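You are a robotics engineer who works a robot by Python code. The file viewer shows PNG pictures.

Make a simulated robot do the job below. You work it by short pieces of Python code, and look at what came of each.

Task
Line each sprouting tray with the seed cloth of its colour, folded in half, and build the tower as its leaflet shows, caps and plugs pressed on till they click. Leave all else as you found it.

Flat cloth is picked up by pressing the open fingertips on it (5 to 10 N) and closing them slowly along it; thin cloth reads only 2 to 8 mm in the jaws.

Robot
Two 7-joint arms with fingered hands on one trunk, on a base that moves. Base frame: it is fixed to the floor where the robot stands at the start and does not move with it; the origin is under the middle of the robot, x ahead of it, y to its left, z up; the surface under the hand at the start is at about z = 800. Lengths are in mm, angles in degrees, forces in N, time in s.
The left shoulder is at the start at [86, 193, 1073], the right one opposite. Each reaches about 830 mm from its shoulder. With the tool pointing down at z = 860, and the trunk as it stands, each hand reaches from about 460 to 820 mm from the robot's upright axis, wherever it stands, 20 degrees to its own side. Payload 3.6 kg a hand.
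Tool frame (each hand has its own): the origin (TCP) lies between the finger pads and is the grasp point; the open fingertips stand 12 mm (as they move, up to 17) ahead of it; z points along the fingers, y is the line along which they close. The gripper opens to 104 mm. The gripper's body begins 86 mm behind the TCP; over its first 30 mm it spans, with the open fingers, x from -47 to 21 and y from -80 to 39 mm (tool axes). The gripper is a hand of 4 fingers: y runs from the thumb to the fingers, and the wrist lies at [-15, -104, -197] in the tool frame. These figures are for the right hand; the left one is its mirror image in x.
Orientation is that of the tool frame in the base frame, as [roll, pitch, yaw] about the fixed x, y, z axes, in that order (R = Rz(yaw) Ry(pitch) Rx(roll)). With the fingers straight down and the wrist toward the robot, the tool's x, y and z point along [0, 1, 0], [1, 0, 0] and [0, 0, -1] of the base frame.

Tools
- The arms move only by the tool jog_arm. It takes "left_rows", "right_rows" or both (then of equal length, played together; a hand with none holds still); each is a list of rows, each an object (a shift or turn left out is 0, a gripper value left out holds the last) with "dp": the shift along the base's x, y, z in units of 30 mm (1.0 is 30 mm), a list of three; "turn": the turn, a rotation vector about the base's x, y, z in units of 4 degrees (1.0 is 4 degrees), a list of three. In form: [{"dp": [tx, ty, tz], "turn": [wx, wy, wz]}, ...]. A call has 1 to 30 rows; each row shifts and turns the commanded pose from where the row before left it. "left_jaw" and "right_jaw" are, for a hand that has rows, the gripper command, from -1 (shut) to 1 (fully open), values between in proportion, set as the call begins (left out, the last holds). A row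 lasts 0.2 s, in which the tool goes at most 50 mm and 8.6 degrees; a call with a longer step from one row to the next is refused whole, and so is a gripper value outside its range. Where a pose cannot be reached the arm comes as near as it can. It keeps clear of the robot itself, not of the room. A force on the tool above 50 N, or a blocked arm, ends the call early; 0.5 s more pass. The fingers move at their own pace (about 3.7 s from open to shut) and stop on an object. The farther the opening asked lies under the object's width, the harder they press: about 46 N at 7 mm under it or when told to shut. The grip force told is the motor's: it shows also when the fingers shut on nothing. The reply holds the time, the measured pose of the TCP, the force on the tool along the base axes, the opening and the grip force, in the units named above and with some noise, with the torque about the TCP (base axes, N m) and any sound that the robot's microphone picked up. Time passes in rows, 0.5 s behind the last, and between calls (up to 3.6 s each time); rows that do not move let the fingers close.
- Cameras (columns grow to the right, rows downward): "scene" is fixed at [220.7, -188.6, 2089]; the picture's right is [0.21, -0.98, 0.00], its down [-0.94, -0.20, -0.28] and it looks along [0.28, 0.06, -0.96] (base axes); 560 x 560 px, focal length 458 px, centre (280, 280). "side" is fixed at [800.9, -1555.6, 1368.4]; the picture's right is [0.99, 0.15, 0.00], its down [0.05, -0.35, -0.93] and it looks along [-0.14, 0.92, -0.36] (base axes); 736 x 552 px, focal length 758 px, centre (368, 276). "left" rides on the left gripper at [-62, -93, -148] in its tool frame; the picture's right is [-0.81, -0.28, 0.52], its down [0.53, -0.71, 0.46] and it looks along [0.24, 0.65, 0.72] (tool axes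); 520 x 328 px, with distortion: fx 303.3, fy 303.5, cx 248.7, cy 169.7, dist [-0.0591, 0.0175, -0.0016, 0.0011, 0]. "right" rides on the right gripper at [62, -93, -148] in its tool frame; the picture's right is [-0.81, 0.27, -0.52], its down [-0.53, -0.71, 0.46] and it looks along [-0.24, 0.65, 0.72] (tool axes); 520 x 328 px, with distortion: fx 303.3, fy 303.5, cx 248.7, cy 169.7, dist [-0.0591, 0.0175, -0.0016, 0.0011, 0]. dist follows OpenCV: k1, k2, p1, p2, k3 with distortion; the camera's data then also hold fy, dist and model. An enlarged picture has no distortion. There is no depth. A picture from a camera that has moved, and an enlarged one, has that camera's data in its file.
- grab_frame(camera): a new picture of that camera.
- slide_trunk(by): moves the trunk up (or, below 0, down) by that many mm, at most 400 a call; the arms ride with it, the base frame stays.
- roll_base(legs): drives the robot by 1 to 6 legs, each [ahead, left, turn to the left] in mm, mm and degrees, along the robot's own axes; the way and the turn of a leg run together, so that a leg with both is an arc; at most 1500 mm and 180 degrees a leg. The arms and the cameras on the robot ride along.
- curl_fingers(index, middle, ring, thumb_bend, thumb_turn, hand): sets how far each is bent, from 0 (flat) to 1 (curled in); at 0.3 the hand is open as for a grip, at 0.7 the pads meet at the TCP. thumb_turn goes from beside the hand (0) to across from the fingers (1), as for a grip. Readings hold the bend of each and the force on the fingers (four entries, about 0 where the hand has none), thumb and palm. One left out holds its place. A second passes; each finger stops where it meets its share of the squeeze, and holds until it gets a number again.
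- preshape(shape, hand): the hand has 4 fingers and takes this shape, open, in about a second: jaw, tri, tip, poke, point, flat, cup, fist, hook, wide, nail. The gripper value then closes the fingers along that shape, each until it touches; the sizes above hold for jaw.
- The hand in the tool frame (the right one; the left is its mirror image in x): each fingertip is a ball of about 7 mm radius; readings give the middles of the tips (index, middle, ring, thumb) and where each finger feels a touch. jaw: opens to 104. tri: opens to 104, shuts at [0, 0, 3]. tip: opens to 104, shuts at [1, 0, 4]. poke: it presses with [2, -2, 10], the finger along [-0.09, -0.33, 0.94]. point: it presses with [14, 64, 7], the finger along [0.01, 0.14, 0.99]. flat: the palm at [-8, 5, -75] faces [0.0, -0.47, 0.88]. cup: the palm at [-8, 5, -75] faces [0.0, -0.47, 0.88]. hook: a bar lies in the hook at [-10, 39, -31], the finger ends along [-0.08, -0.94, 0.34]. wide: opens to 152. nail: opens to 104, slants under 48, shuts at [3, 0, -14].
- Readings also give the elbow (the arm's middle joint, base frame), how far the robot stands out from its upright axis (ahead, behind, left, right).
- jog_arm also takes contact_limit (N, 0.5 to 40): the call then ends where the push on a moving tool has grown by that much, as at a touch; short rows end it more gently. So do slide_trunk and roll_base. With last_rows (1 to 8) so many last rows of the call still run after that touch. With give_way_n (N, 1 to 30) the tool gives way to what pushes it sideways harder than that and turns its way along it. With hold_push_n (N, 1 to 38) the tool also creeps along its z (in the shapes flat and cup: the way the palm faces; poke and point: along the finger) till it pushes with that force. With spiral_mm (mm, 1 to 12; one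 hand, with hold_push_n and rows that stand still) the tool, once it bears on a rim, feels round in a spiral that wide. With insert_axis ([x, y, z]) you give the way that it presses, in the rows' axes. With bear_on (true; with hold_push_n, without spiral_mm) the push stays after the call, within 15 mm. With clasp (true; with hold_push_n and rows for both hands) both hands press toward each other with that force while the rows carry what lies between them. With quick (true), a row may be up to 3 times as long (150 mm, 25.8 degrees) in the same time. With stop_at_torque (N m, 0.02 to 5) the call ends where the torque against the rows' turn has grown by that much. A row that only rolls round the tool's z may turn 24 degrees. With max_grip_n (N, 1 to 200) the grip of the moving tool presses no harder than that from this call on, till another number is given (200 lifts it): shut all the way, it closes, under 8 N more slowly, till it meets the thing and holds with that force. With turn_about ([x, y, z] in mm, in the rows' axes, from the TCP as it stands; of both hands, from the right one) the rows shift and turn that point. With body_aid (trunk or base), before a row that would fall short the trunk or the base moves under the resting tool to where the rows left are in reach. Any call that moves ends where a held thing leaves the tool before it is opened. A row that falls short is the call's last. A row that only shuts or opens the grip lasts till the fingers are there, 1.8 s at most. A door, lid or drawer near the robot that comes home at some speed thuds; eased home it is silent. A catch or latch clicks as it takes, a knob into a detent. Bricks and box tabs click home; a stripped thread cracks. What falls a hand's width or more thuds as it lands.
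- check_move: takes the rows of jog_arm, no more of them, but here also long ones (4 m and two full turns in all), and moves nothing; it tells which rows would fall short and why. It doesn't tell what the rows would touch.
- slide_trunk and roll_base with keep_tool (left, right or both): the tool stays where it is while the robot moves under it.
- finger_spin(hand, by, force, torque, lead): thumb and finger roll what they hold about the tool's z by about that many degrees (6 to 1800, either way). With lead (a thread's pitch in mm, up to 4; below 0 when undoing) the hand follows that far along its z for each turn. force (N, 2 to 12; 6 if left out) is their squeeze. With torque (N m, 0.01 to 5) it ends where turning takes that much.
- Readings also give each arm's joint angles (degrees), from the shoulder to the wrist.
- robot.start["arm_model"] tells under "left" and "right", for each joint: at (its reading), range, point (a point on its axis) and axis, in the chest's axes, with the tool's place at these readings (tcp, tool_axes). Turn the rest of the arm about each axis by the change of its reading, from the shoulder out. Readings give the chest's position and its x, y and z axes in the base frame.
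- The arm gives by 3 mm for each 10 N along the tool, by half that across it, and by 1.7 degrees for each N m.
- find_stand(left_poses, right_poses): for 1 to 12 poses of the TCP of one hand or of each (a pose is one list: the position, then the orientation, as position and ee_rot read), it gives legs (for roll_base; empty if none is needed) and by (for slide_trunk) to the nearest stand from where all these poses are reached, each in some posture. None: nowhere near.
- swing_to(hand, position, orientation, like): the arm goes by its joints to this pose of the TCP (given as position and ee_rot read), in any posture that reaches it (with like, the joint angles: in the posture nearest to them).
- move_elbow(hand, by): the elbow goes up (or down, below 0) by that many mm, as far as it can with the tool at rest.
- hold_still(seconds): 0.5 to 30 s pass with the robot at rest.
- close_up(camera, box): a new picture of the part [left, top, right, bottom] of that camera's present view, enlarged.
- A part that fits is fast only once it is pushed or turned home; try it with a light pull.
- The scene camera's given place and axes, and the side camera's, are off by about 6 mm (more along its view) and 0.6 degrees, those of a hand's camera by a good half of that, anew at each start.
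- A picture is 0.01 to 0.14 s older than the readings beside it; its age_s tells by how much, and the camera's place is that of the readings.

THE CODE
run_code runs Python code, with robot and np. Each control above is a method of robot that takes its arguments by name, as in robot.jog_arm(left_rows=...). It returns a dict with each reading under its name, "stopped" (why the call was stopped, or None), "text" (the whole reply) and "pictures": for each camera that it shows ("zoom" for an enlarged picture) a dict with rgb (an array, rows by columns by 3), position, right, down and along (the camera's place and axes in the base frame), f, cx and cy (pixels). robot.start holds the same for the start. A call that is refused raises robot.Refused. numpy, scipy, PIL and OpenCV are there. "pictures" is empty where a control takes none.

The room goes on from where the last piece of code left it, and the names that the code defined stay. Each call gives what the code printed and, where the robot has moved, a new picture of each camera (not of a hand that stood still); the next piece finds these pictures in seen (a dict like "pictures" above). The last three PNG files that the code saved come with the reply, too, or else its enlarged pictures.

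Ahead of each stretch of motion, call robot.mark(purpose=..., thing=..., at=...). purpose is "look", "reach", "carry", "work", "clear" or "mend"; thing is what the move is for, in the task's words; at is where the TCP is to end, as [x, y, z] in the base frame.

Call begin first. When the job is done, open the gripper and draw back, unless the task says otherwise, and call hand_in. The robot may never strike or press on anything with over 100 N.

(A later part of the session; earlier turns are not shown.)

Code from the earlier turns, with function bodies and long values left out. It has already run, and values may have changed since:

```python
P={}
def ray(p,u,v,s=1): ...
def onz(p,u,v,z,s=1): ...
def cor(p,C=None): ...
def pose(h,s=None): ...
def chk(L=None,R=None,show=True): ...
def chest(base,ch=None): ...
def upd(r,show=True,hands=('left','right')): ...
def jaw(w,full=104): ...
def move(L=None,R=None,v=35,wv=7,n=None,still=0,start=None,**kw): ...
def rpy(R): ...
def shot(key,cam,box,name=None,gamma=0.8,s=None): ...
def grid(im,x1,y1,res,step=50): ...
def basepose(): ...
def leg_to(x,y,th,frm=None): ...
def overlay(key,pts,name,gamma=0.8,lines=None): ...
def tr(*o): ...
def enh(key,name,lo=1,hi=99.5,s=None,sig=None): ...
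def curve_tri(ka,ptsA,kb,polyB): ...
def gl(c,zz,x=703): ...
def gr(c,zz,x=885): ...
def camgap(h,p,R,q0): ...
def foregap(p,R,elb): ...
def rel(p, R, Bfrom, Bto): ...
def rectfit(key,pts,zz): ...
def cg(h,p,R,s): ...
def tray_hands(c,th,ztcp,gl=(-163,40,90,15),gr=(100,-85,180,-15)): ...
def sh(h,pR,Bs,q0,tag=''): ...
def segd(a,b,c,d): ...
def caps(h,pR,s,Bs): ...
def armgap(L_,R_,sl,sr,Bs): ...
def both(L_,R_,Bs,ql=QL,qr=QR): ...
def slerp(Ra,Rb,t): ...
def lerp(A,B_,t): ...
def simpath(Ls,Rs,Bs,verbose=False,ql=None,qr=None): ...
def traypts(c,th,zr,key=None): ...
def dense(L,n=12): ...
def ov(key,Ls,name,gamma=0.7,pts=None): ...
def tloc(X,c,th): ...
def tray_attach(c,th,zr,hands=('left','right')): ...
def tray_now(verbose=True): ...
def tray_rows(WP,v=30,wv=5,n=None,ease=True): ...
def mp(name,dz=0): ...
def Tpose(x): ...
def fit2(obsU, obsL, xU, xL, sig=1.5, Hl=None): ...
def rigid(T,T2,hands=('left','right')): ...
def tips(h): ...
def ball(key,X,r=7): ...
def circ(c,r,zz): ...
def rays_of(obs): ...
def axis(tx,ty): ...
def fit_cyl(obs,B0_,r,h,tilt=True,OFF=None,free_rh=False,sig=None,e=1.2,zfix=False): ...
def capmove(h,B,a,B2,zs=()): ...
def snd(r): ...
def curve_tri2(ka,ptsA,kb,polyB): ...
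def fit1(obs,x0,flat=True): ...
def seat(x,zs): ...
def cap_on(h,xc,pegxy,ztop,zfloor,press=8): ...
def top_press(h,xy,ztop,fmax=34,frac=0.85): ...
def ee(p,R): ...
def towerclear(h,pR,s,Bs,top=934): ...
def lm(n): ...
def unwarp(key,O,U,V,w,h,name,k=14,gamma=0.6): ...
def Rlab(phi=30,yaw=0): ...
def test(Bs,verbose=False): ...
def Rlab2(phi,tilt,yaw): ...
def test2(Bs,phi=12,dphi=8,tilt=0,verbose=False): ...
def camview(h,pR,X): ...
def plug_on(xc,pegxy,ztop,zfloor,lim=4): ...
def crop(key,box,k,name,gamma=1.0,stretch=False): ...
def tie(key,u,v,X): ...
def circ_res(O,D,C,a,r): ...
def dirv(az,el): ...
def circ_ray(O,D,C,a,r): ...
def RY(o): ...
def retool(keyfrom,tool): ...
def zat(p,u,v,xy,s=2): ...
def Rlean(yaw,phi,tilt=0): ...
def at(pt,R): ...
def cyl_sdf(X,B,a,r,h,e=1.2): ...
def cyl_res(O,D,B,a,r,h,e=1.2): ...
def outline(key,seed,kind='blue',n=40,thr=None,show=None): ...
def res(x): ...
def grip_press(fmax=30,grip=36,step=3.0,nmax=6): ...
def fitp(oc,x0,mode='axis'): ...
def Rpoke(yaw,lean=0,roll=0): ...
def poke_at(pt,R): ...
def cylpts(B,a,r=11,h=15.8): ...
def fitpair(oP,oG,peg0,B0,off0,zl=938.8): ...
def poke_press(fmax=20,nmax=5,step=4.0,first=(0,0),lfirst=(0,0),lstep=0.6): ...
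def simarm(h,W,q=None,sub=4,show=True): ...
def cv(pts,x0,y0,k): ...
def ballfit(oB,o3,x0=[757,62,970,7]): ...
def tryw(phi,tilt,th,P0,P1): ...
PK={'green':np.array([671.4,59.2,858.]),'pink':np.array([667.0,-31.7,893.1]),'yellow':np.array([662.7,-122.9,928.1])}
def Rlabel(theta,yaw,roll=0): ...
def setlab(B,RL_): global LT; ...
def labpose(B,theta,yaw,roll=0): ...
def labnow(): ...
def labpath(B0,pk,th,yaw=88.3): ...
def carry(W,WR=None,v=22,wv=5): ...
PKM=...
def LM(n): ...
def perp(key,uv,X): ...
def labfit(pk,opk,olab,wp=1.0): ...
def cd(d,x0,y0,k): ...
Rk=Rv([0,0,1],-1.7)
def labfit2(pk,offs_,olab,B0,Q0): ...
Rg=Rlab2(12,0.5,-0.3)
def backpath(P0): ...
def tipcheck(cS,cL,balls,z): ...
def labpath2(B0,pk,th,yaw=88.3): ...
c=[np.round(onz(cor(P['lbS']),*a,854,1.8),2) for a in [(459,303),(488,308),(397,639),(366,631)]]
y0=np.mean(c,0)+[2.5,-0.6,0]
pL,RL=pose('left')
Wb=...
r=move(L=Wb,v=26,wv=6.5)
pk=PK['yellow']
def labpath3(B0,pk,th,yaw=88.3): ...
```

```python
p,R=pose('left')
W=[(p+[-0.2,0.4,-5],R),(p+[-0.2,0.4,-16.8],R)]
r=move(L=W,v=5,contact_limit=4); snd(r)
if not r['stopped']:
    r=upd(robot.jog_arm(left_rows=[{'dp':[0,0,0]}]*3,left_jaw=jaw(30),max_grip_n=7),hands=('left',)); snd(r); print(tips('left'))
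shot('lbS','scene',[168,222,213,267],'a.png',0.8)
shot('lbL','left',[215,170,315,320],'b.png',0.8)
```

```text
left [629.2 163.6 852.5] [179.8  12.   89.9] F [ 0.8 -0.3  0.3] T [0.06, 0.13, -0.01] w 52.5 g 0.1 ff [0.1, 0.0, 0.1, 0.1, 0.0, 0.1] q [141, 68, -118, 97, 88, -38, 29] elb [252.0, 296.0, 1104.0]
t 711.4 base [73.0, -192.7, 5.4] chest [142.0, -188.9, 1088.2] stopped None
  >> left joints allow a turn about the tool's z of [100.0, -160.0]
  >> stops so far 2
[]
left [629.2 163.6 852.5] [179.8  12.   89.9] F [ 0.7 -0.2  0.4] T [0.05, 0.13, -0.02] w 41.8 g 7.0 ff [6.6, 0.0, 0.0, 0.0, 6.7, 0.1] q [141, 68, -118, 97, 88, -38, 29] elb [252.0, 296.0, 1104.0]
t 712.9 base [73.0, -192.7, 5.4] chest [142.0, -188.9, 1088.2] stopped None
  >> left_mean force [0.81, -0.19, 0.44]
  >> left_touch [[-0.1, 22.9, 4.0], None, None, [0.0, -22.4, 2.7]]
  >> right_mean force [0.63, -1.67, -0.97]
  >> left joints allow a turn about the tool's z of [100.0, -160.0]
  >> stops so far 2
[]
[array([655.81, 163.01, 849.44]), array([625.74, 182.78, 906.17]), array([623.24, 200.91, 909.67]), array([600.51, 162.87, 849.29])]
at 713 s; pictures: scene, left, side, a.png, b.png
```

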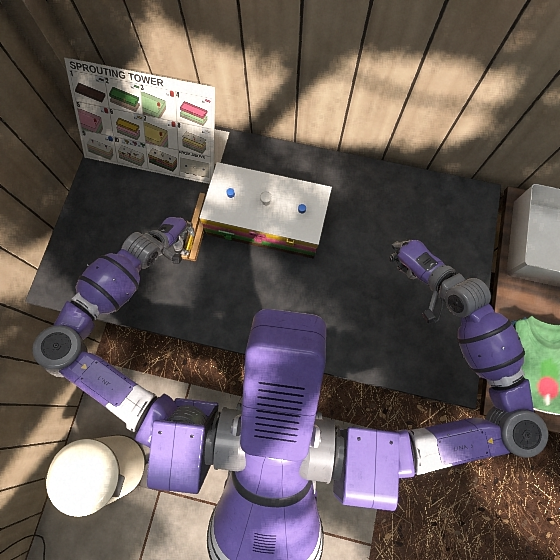

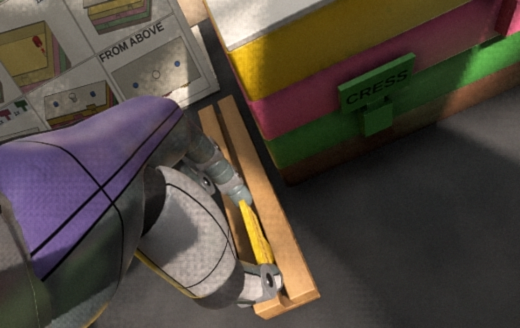

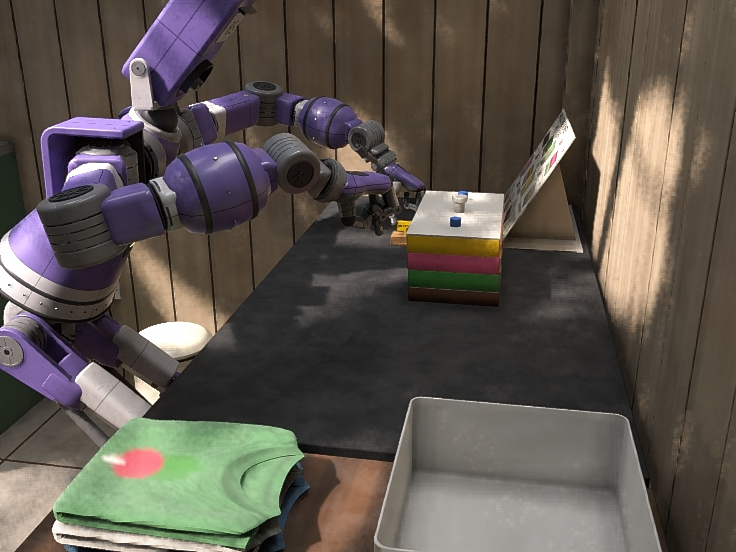

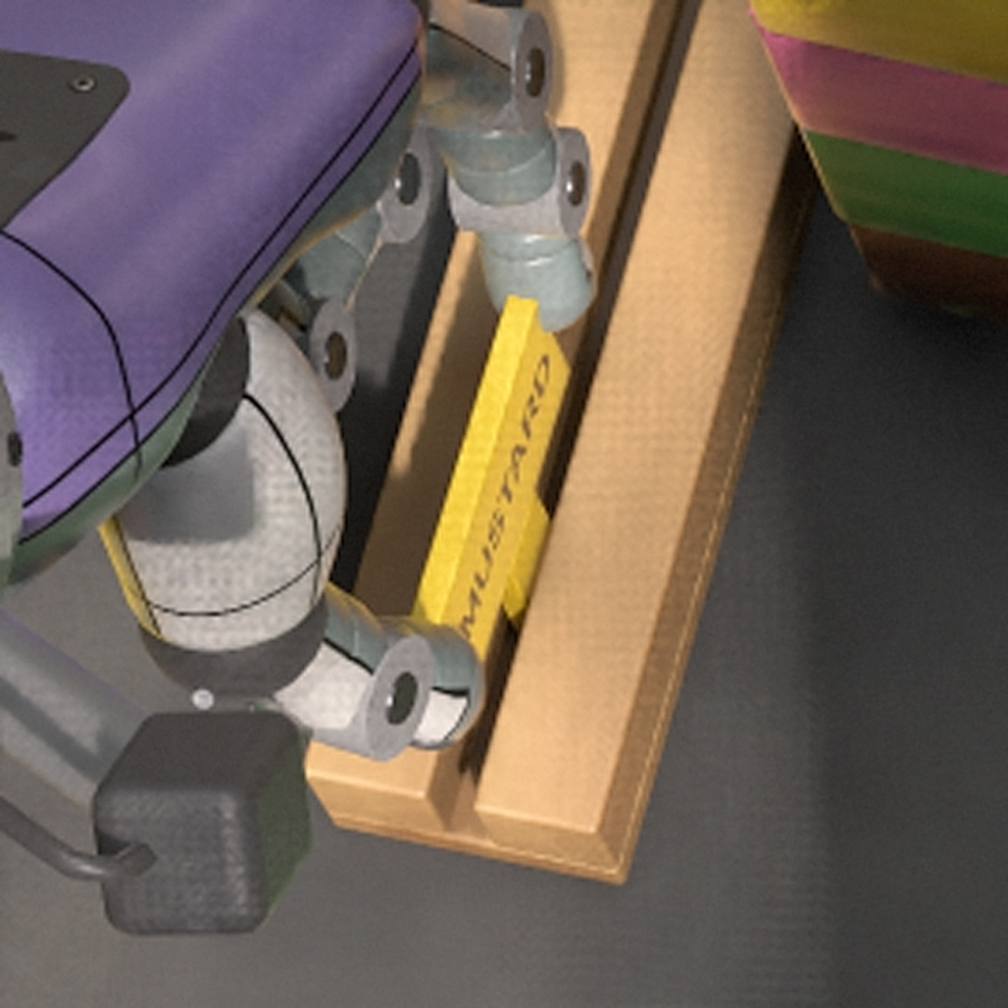

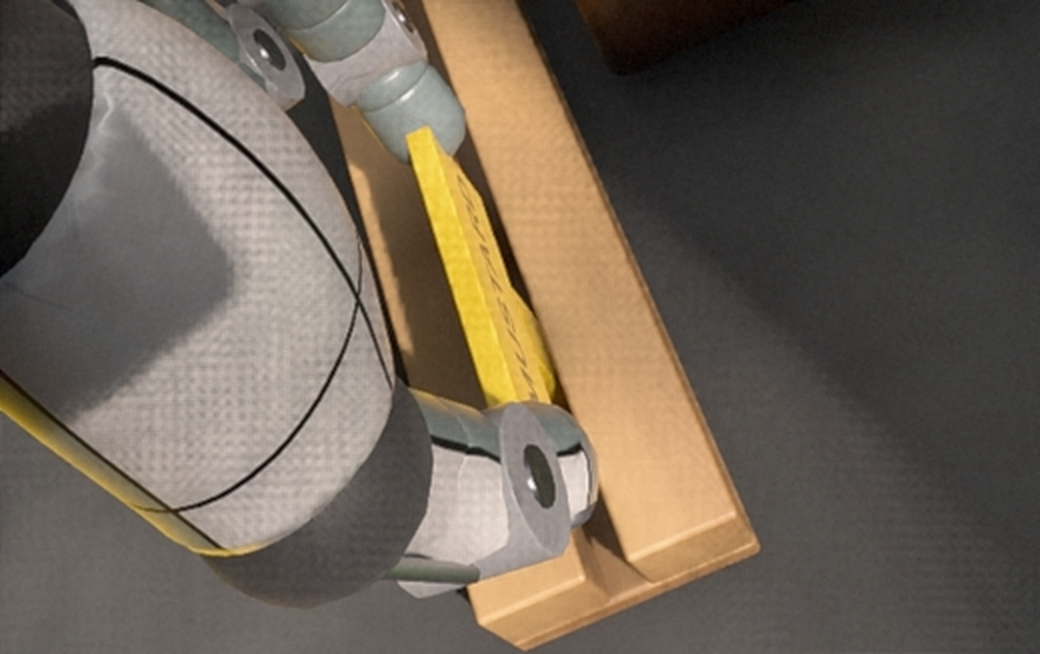

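```python
setlab([628.3,163.0,805.7],Rlabel(0,-0.2))
W=labpath3([628.3,163],pk,5); chk(L=W)
robot.mark(purpose='carry',thing='yellow MUSTARD label',at=W[-1][0].round(1).tolist())
r=carry(W,None,v=28,wv=6); snd(r)
print(labnow()[0]-pk, camview('right',pose('right'),[pk,pk+[-10,0,55]]))
shot('iR','right',[84,62,139,112],'c.png',0.7)
shot('iL','left',[225,190,325,290],'d.png',0.7)
crop('iR',(380,100,680,620),2,'a.png',0.7,True)
```

```text
every row is in reach
left fingertips at the last pose, as now bent (base frame): [[650.0, -96.0, 976.0], [624.0, -125.0, 1032.0], [606.0, -128.0, 1034.0], [648.0, -152.0, 977.0]]
24
left [ 648.1 -122.3  980.3] [179.8  16.6 178. ] F [ 0.8 -0.4  0.4] T [0.01, 0.12, 0.08] w 41.6 g 6.7 ff [6.8, 0.1, 0.0, 0.0, 6.8, 0.1] q [149, 4, -107, 80, 87, -107, 156] elb [429.0, 23.0, 1200.0]
t 718.2 base [73.0, -192.7, 5.4] chest [142.0, -188.9, 1088.0] stopped None
  >> left_touch [[0.1, 22.5, 3.5], None, None, [0.2, -23.0, 3.0]]
  >> left joints allow a turn about the tool's z of [130.0, -30.0]
  >> stops so far 2
[]
[-10.28  -0.45   5.6 ] (array([ 495.42, -454.17, 1098.61]), array([[108.74,  87.63],
       [120.26,  44.07]]))
at 718 s; pictures: scene, left, side, c.png, d.png, a.png
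```

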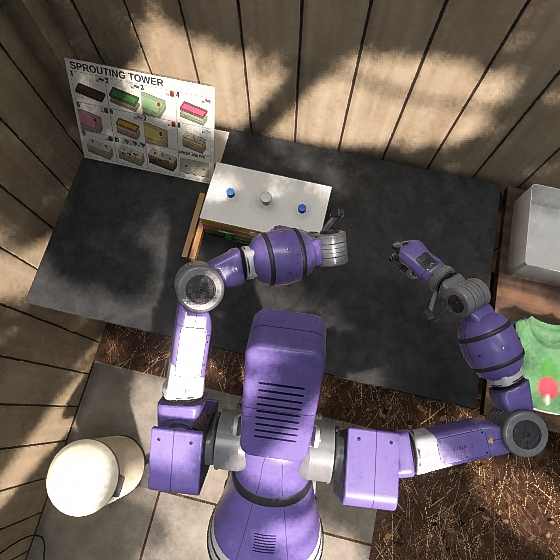

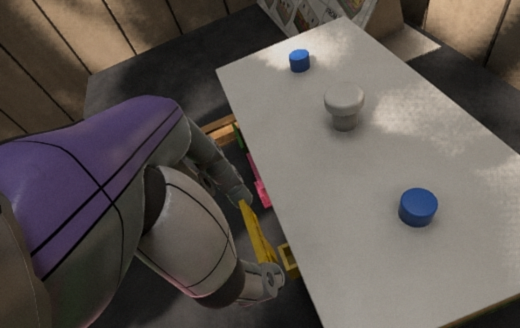

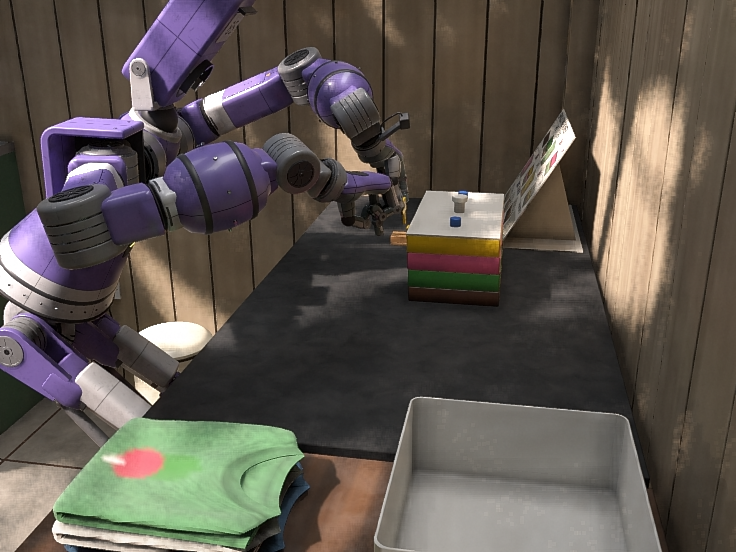

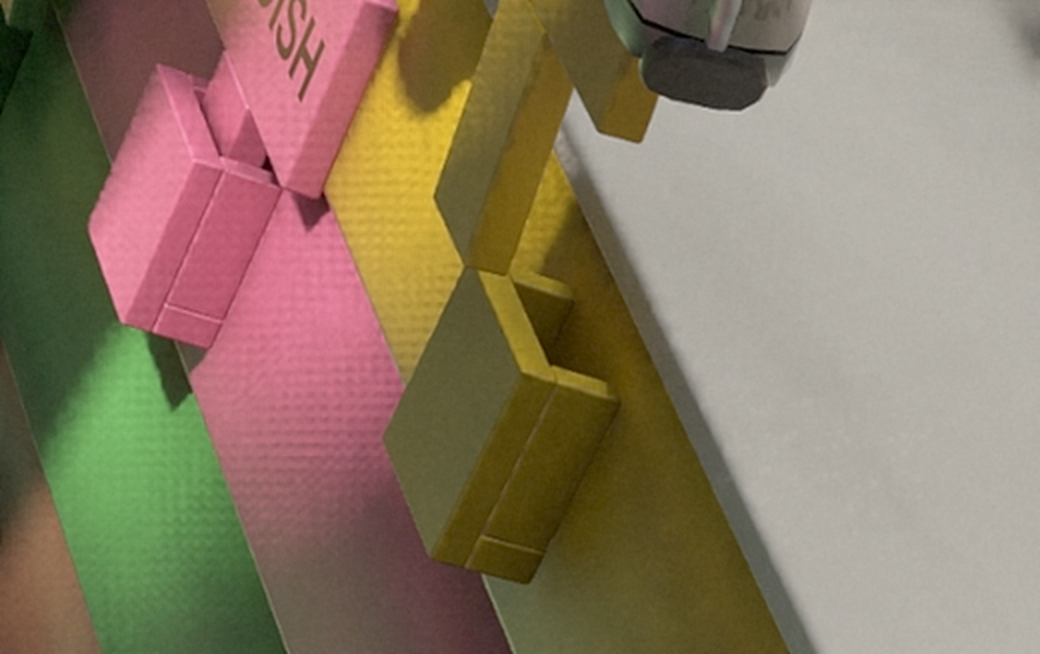

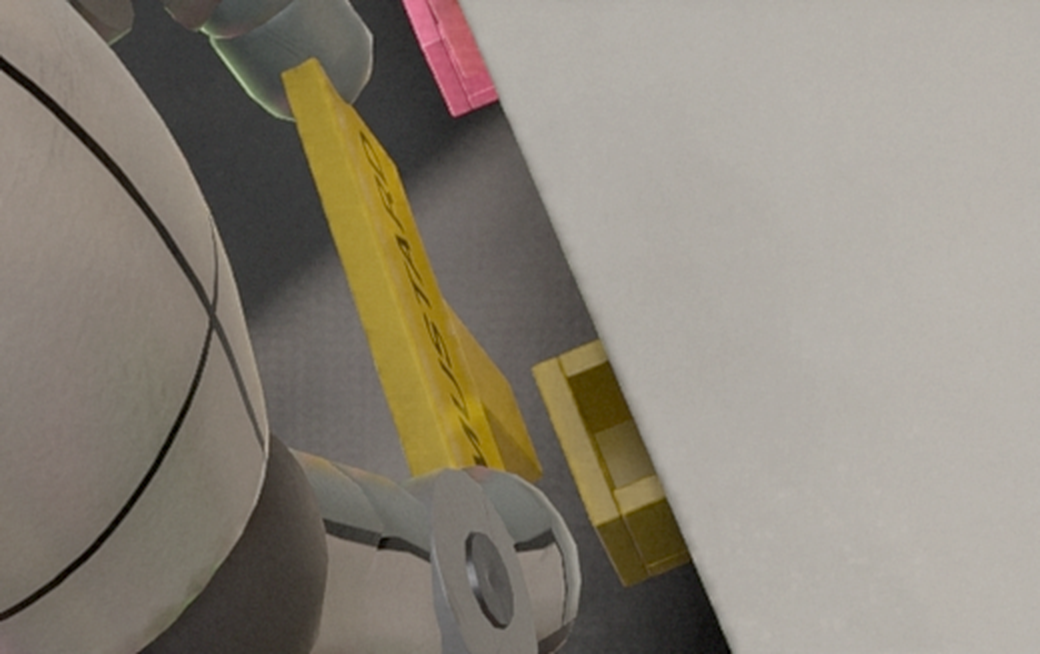

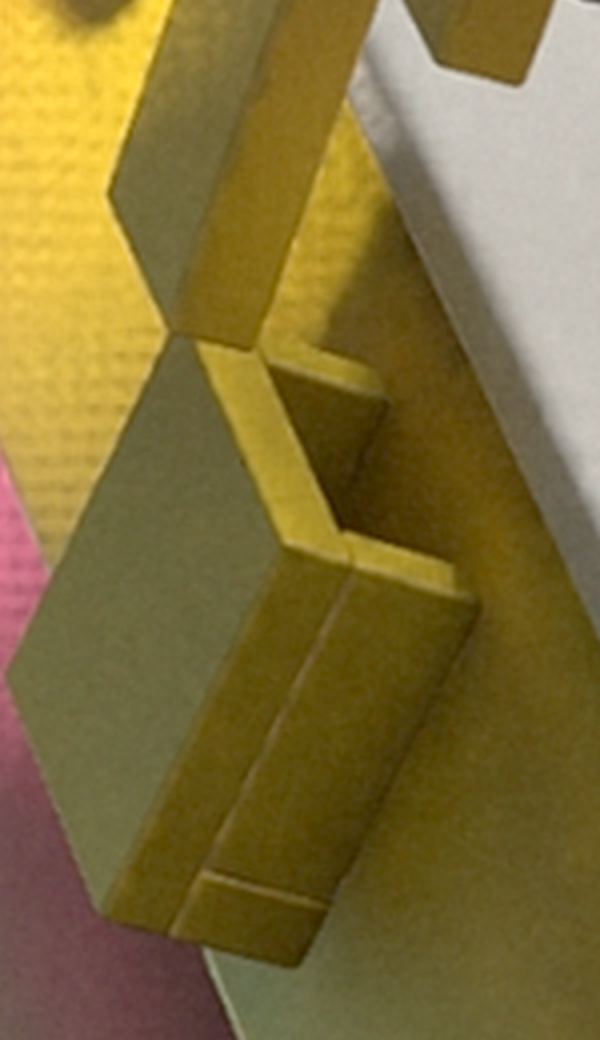

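```python
opk={'iR':cd({'FR':(283,546),'BR':(481,601),'BL':(376,368),'FRb':(100,915),'FLb':(5,680),'BRb':(297,970),'iFR':(341,531),'mFR':(353,564)},380,100,2),
'iL':{'FL':(531,368),'FR':(594,527),'FRb':(626,587),'iFL':(566,377),'iFR':(612,490),'mFL':(558,357)}}
olab={'iR':cd({'s-f':(168,331),'s-b':(252,352),'s+f':(106,196),'p-f':(439,65),'p-b':(524,86)},380,100,2),
'iL':{'s-b':(543,476),'s+b':(507,380),'t+f':(281,73),'t+b':(315,57),'p+b':(397,167)}}
B,Q=labfit(pk,opk,olab)
```

```text
iR off [-0.2 -0.  -0.3] spread 0.13
iL off [0.1 4.1 1.7] spread 0.18
bottom [ 651.83 -121.75  934.14] rel pocket [-10.9    0.83   6.04] yaw,theta,roll [88.1  5.   1.2] vs model [-0.6  1.6  0.4] [-1.2 -0.4  0. ]
res {'iR:s-f': 0.11, 'iR:s-b': 0.11, 'iR:s+f': 0.24, 'iR:p-f': 0.23, 'iR:p-b': 0.11, 'iL:s-b': 0.12, 'iL:s+b': 0.19, 'iL:t+f': 0.14, 'iL:t+b': 0.13, 'iL:p+b': 0.26}
at 718 s; pictures: none, as the robot has not moved
```

```python
setlab(B,Q)
W=[labpose(pk+Rk@[-5,0.2,4.2],5,88.2,0.6),labpose(pk+Rk@[-0.1,0,2.6],5,88.3,0.2)]
robot.mark(purpose='carry',thing='yellow MUSTARD label',at=W[-1][0].round(1).tolist())
r=move(L=W,v=4,wv=1.5,contact_limit=3); snd(r); print(labnow()[0]-pk)
shot('iR','right',[92,68,136,106],'c.png',0.7)
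shot('iL','left',[240,215,310,285],'d.png',0.7)
crop('iR',(400,100,760,500),3,'a.png',0.7,True)
crop('iL',(400,180,680,640),2,'b.png',0.7,True)
```

```text
left [ 659.5 -124.2  976.8] [178.6  16.9 178.2] F [ 1.2 -0.1  0.3] T [0.0, 0.17, 0.09] w 41.0 g 6.7 ff [6.1, 0.0, 0.0, 0.0, 6.1, 0.0] q [148, 2, -108, 76, 86, -107, 155] elb [432.0, 12.0, 1194.0]
t 719.5 base [73.0, -192.7, 5.4] chest [142.1, -188.9, 1088.0] stopped None
  >> left_touch [[-0.2, 22.6, 3.9], None, None, [0.5, -22.8, 2.9]]
  >> left joints allow a turn about the tool's z of [130.0, -30.0]
  >> stops so far 2
[]
[0.79 0.2  2.59]
at 720 s; pictures: scene, left, side, d.png, a.png, b.png
```

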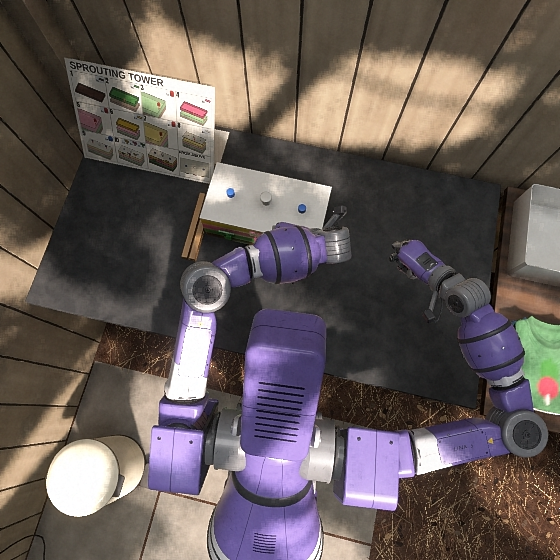

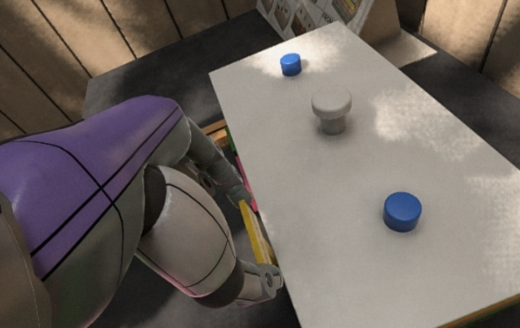

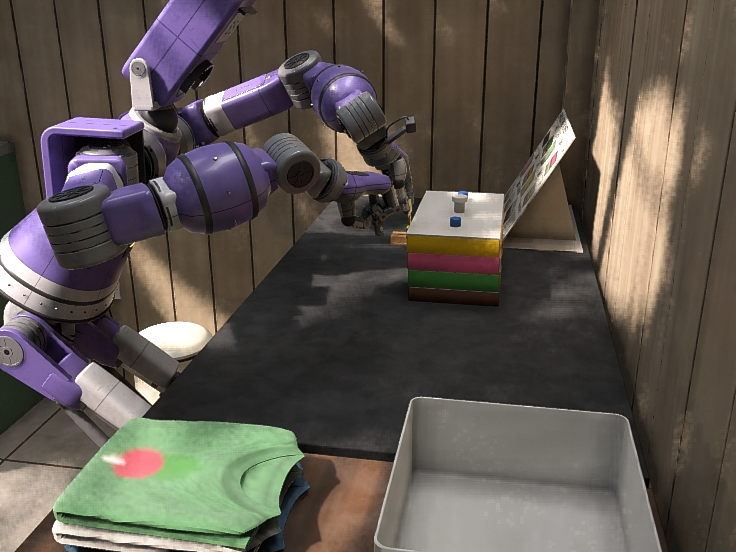

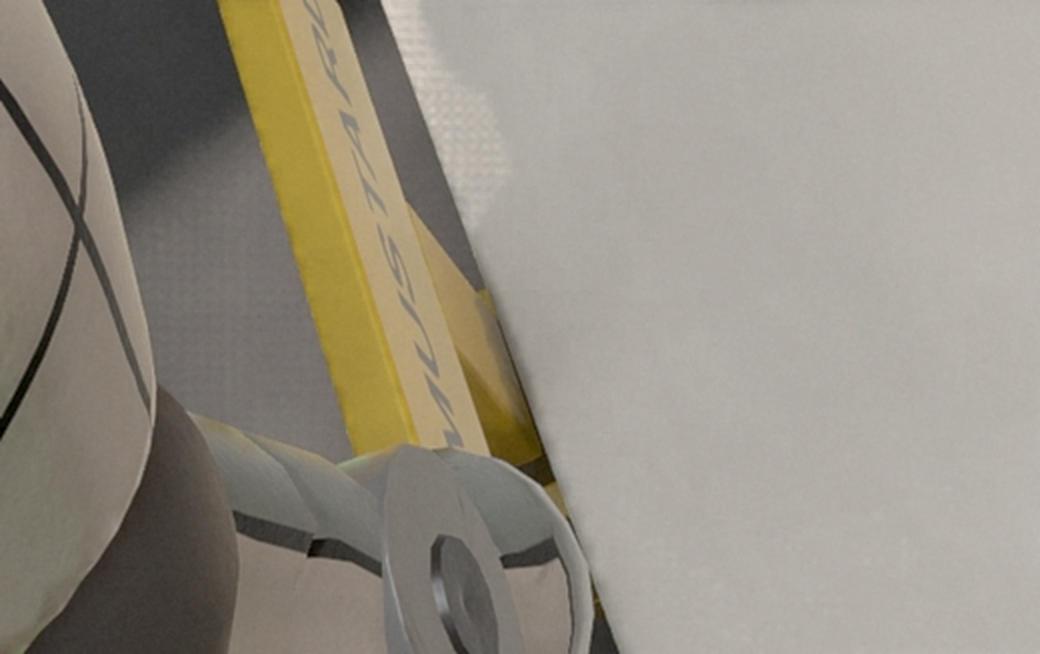

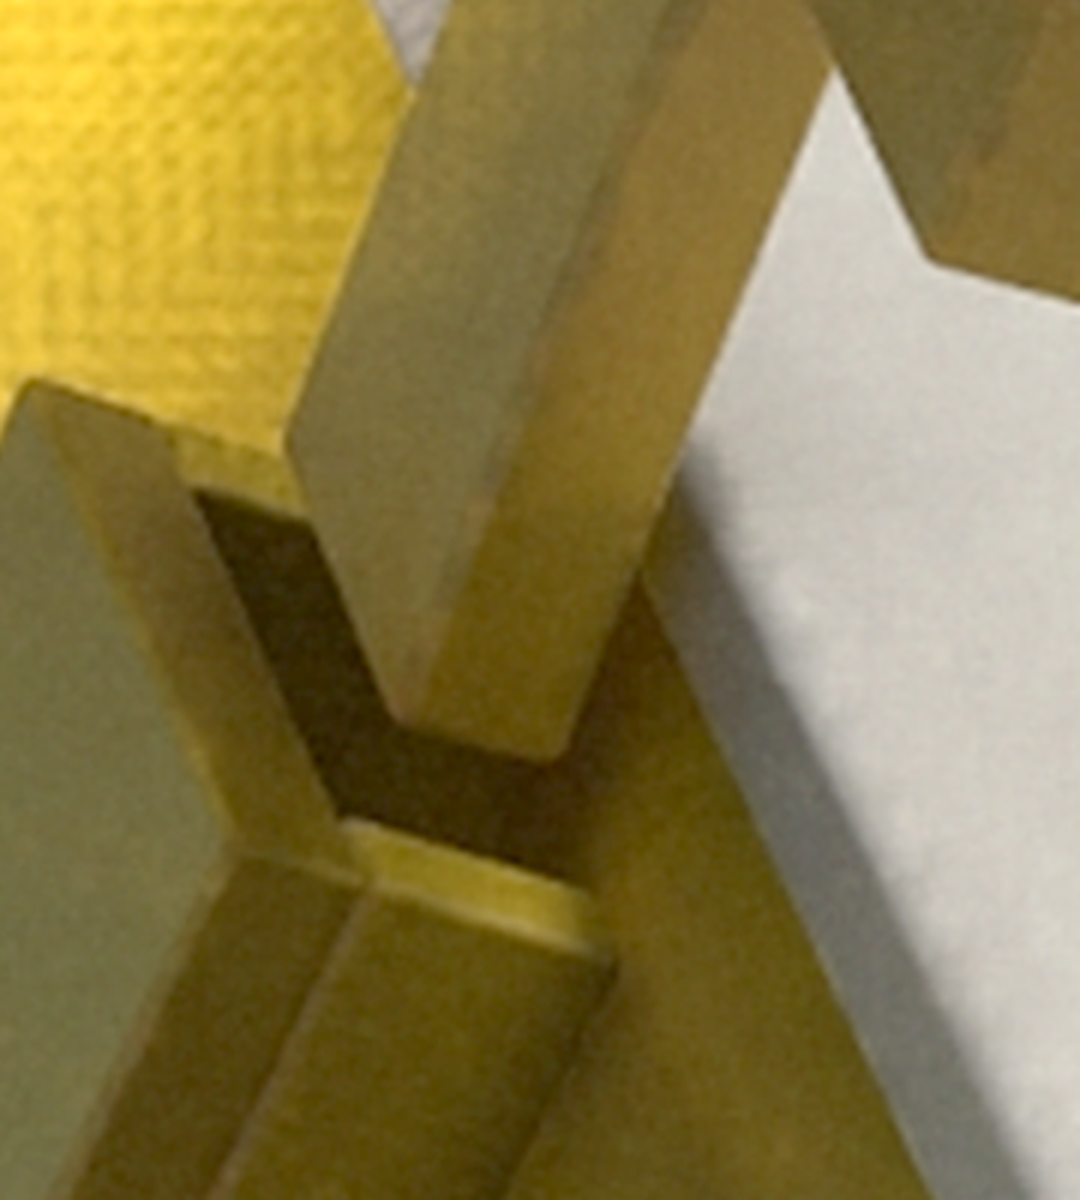

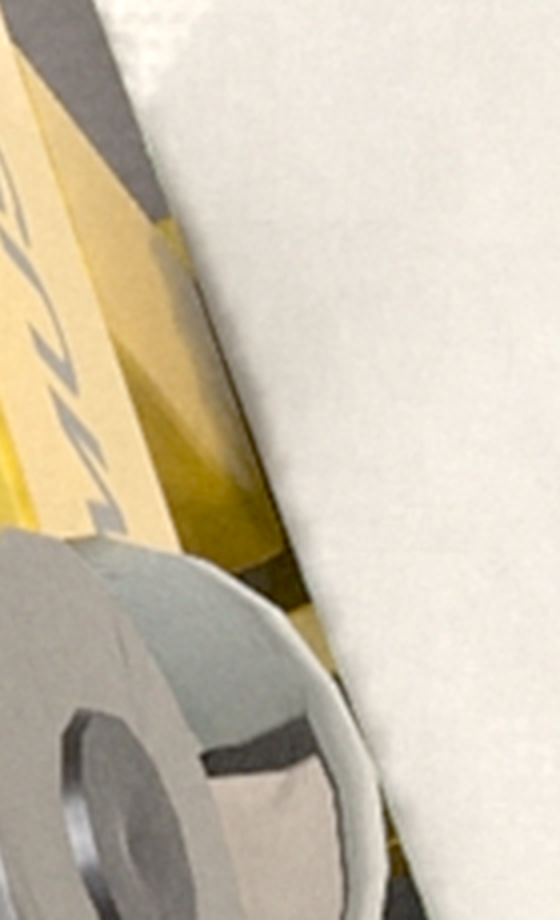

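```python
opk={'iR':cd({'FL':(28,376),'FR':(240,848),'BR':(620,960),'mFR':(372,885),'iFR':(342,817),'iFL':(192,488)},400,100,3)}
olab={'iR':cd({'s-f':(398,722),'s-b':(560,764),'s+f':(283,445),'p-f':(927,260)},400,100,3),
'iL':cd({'s-b':(285,549),'s+b':(193,276),'j+b':(14,42)},400,180,2)}
E=np.array([perp('iR',uv,pk+Rk@np.array(PKM[n],float)) for n,uv in opk['iR'].items()]); print(E.mean(0),E.std(0))
B0,Q0=labnow()
B,Q=labfit2(pk,{'iR':E.mean(0),'iL':[0.1,4.1,1.7]},olab,B0,Q0)
qL=cor(P['iL'])
for nm,uv,z in (('far outer',(400+158/2,180+221/2),0),('near inner',(400+300/2,180+606/2),0),('lid edge',(400+92/2,180),10.8),('lid edge',(400+425/2,180+900/2),10.8)):
    o,d=ray(qL,*uv,2); o=np.array(o)+[0.1,4.1,1.7]; X=o+np.array(d)*(pk[2]+z-o[2])/d[2]; print(nm,Rk.T@(X-pk))
```

```text
[-0.34 -0.03 -0.39] [0.06 0.04 0.06]
bottom rel pocket [-0.08  0.3   2.31] yaw,theta,roll [86.8  4.6 -0.9] rms 0.07
far outer [ 1.24 10.33  0.  ]
near inner [ 1.3  -6.87  0.  ]
lid edge [ 2.42 14.83 10.8 ]
lid edge [  2.52 -23.02  10.8 ]
at 720 s; pictures: none, as the robot has not moved
```

```python
setlab(B,Rlabel(4.8,87.6,-0.4))
W=[labpose(pk+Rk@[0.1,0.1,-2],4.6,88.0),labpose(pk+Rk@[0.3,0.1,-16.5],3,88.3)]
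robot.mark(purpose='carry',thing='yellow MUSTARD label',at=W[-1][0].round(1).tolist())
r=move(L=W,v=2.5,wv=1.0,contact_limit=2.5); snd(r); print(labnow()[0]-pk)
shot('iR','right',[92,68,136,106],'a.png',0.7)
shot('iL','left',[225,190,325,290],'b.png',0.8)
```

```text
left [ 661.4 -124.5  959.2] [179.2  14.9 178.9] F [ 1.1 -0.2  0.3] T [0.01, 0.15, 0.09] w 41.3 g 7.2 ff [6.9, 0.0, 0.1, 0.1, 6.9, 0.0] q [145, 1, -109, 74, 86, -107, 154] elb [436.0, 9.0, 1183.0]
t 722.0 base [73.0, -192.7, 5.4] chest [142.0, -188.9, 1088.0] stopped None
  >> left_touch [[0.3, 22.8, 4.1], None, None, [0.1, -22.8, 3.4]]
  >> left joints allow a turn about the tool's z of [130.0, -30.0]
  >> stops so far 2
[]
[  0.19  -0.4  -15.38]
at 722 s; pictures: scene, left, side, a.png, b.png
```

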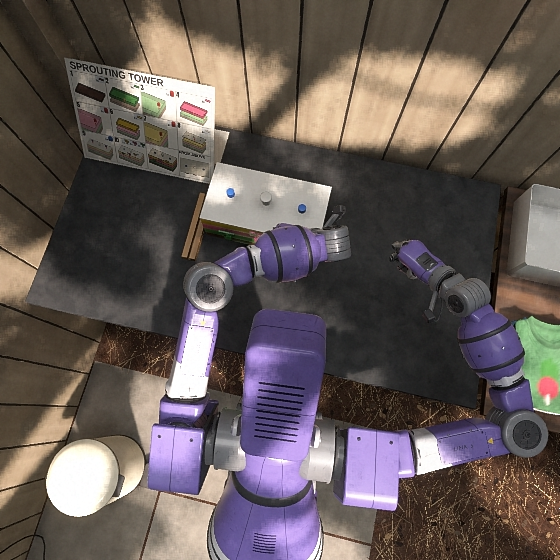

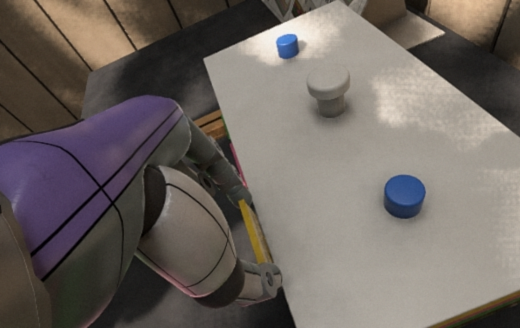

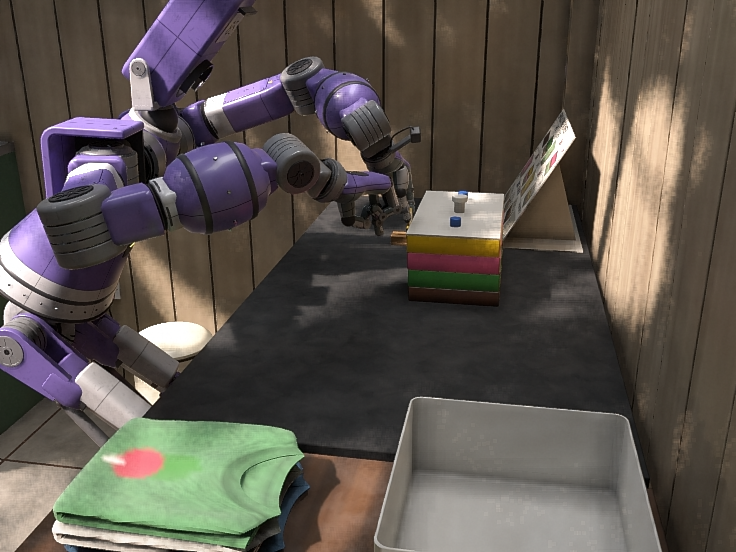

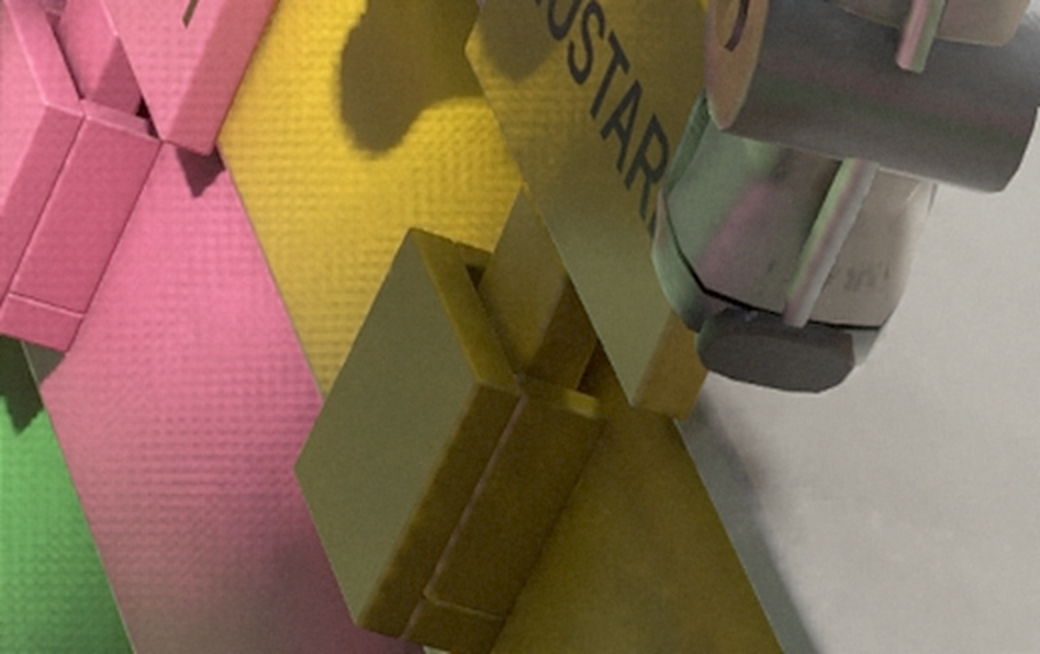

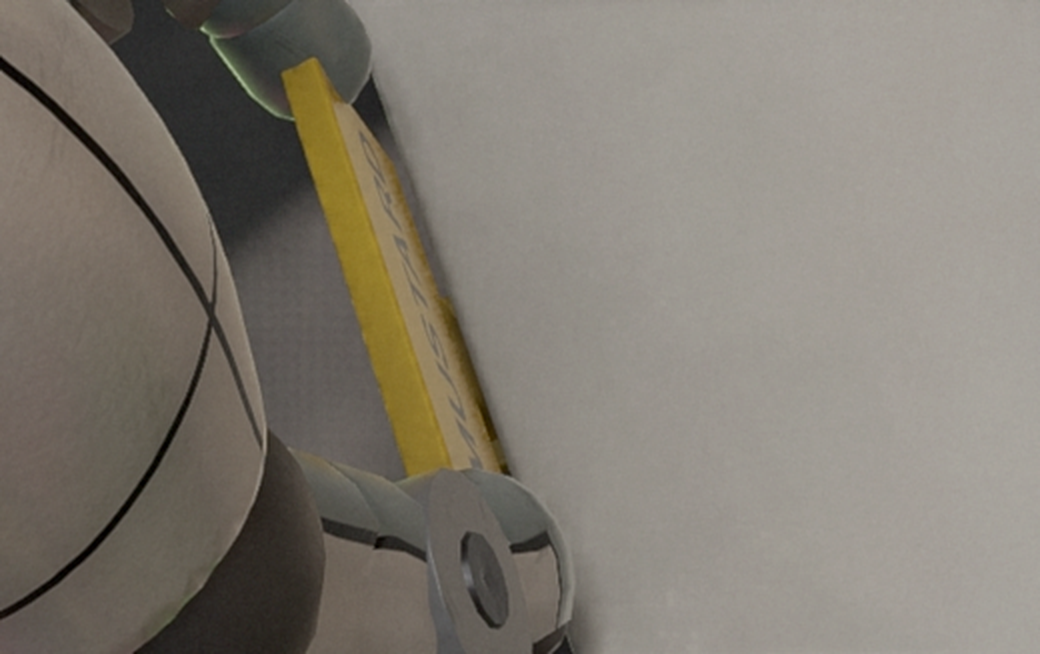

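```python
robot.mark(purpose='clear',thing='yellow MUSTARD label',at=(pose('left')[0]+[0,0,1]).round(1).tolist())
r=upd(robot.jog_arm(left_rows=[{'dp':[0,0,0]}]*2+[{'dp':[0,0,0.5/30]}],left_jaw=jaw(56)),hands=('left',)); snd(r)
shot('iR','right',[92,68,136,106],'a.png',0.7)
shot('iL','left',[225,190,325,290],'b.png',0.8)
pL,RL=pose('left')
Rend=Rlab2(5,12,-5)
Wb=[(pL+[-4,0,22],RL),(np.array([622,-85,1005.]),slerp(RL,Rend,0.06)),(np.array([575,20,1005.]),slerp(RL,Rend,0.4)),(np.array([545,90,990.]),slerp(RL,Rend,0.78)),(np.array([535,120,980.]),Rend)]
chk(L=Wb); q=simarm('left',Wb); print(camview('left',Wb[-1],[PK[c] for c in PK]))
```

```text
left [ 661.5 -124.4  959.2] [179.2  15.  178.9] F [ 1.2 -0.5  0.4] T [0.04, 0.17, 0.12] w 55.8 g 0.1 ff [0.0, 0.0, 0.0, 0.1, 0.0, 0.0] q [145, 1, -109, 74, 86, -107, 154] elb [436.0, 9.0, 1183.0]
t 723.6 base [73.0, -192.7, 5.4] chest [142.0, -188.9, 1088.0] stopped None
  >> left joints allow a turn about the tool's z of [130.0, -30.0]
  >> stops so far 2
[]
every row is in reach
left fingertips at the last pose, as now bent (base frame): [[570.0, 117.0, 983.0], [522.0, 133.0, 1025.0], [519.0, 151.0, 1031.0], [500.0, 122.0, 969.0]]
[ 658. -124.  981.] [149, 0, -108, 73, 88, -108, 152] e0 m7 d517 elb [ 430.    9. 1194.] (-43, 81) {'up': 299, 'fore': 184, 'palm': 82, 'fing': 8, 'cam': 181}
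[ 622.  -85. 1005.] [154, 11, -107, 91, 89, -109, 153] e0 m6 d463 elb [ 410.   67. 1221.] (-42, 82) {'up': 332, 'fore': 220, 'palm': 118, 'fing': 45, 'cam': 205}
[ 575.   20. 1005.] [146, 45, -93, 125, 66, -107, 123] e0 m6 d330 elb [ 346.  226. 1161.] (-64, 66) {'up': 351, 'fore': 266, 'palm': 142, 'fing': 79, 'cam': 234}
[545.  90. 990.] [119, 74, -64, 135, 60, -82, 73] e0 m6 d285 elb [ 225.  309. 1075.] (-71, 59) {'up': 442, 'fore': 290, 'palm': 144, 'fing': 98, 'cam': 274}
[535. 120. 980.] [101, 85, -49, 130, 74, -63, 41] e0 m6 d308 elb [ 165.  320. 1070.] (-45, 80) {'up': 483, 'fore': 287, 'palm': 141, 'fing': 104, 'cam': 290}
(array([ 409.29,   79.97, 1110.36]), array([[318.05, 174.36],
       [382.45, 110.6 ],
       [462.93,  31.04]]))
at 724 s; pictures: scene, left, side, a.png, b.png
```

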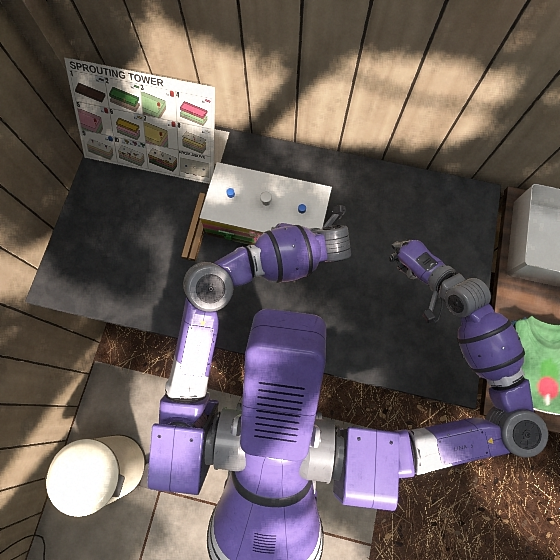

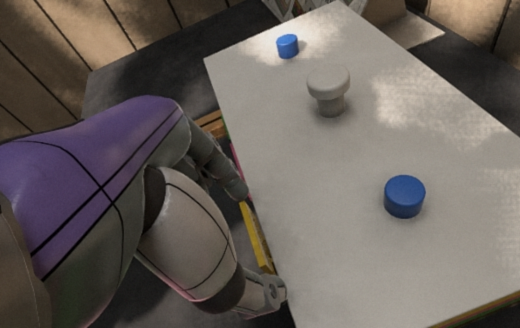

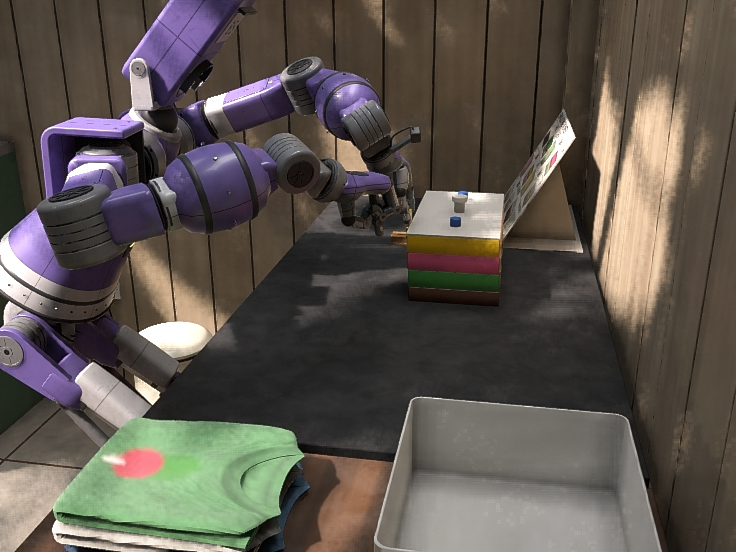

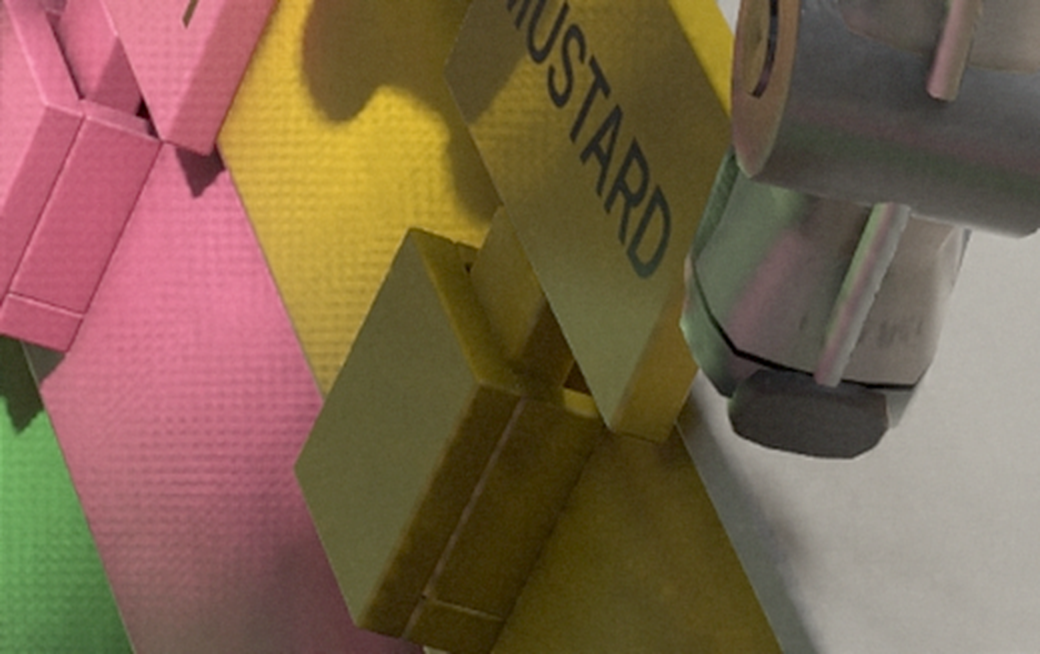

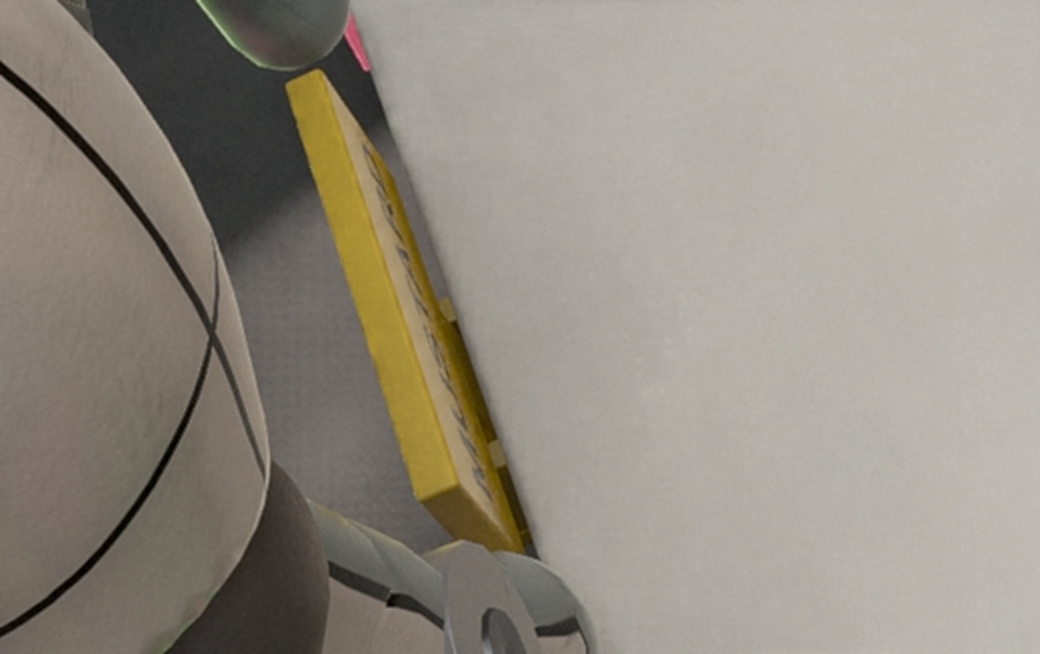

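```python
Wb=[(pL+[-4,0,24],RL),(np.array([626,-85,1005.]),slerp(RL,Rend,0.06)),(np.array([590,20,1005.]),slerp(RL,Rend,0.4)),(np.array([565,95,995.]),slerp(RL,Rend,0.78)),(np.array([555,130,990.]),Rend)]
chk(L=Wb)
robot.mark(purpose='clear',thing='the finished tower',at=Wb[-1][0].round(1).tolist())
r=move(L=Wb,v=26,wv=6.5,left_jaw=1.0); snd(r)
r=upd(robot.preshape(shape='jaw',hand='right')); snd(r)
shot('fL','left',[250,10,510,230],'a.png',0.65)
shot('fR','right',[40,20,260,215],'b.png',0.65)
shot('fS','scene',[175,155,345,275],'c.png',0.7)
```

```text
every row is in reach
left fingertips at the last pose, as now bent (base frame): [[590.0, 127.0, 993.0], [542.0, 143.0, 1035.0], [539.0, 161.0, 1041.0], [520.0, 132.0, 979.0]]
left [555.  130.2 989.3] [167.7   5.   85.2] F [ 1.  -0.3  0.2] T [0.04, 0.14, -0.01] w 96.5 g 0.2 ff [0.0, 0.1, 0.0, 0.1, 0.0, 0.0] q [148, 84, -99, 125, 76, -57, 39] elb [170.0, 316.0, 1097.0]
t 728.9 base [73.0, -192.7, 5.4] chest [142.0, -188.9, 1088.1] stopped None
  >> left joints allow a turn about the tool's z of [200.0, -140.0]
  >> stops so far 2
[]
left [554.9 130.2 989.2] [167.8   5.1  85.2] F [ 1.1 -0.2  0.3] T [0.04, 0.16, -0.01] w 96.5 g 0.0 ff [0.1, 0.0, 0.0, 0.0, 0.0, 0.1] q [148, 84, -99, 125, 76, -57, 39] elb [170.0, 316.0, 1097.0]
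right [ 639.1 -388.6 1001.2] [156.1   0.3 137.9] F [ 0.9 -1.4 -0.6] T [0.18, 0.04, 0.19] w 96.0 g 0.2 ff [0.0, 0.0, 0.1, 0.0, 0.1, 0.1] q [121, 79, -75, 110, 109, -42, -17] elb [288.0, -672.0, 1080.0]
t 729.8 base [73.0, -192.7, 5.4] chest [142.0, -188.9, 1088.1] stopped None
  >> stops so far 2
[]
at 731 s; pictures: scene, right, left, side, a.png, b.png, c.png
```

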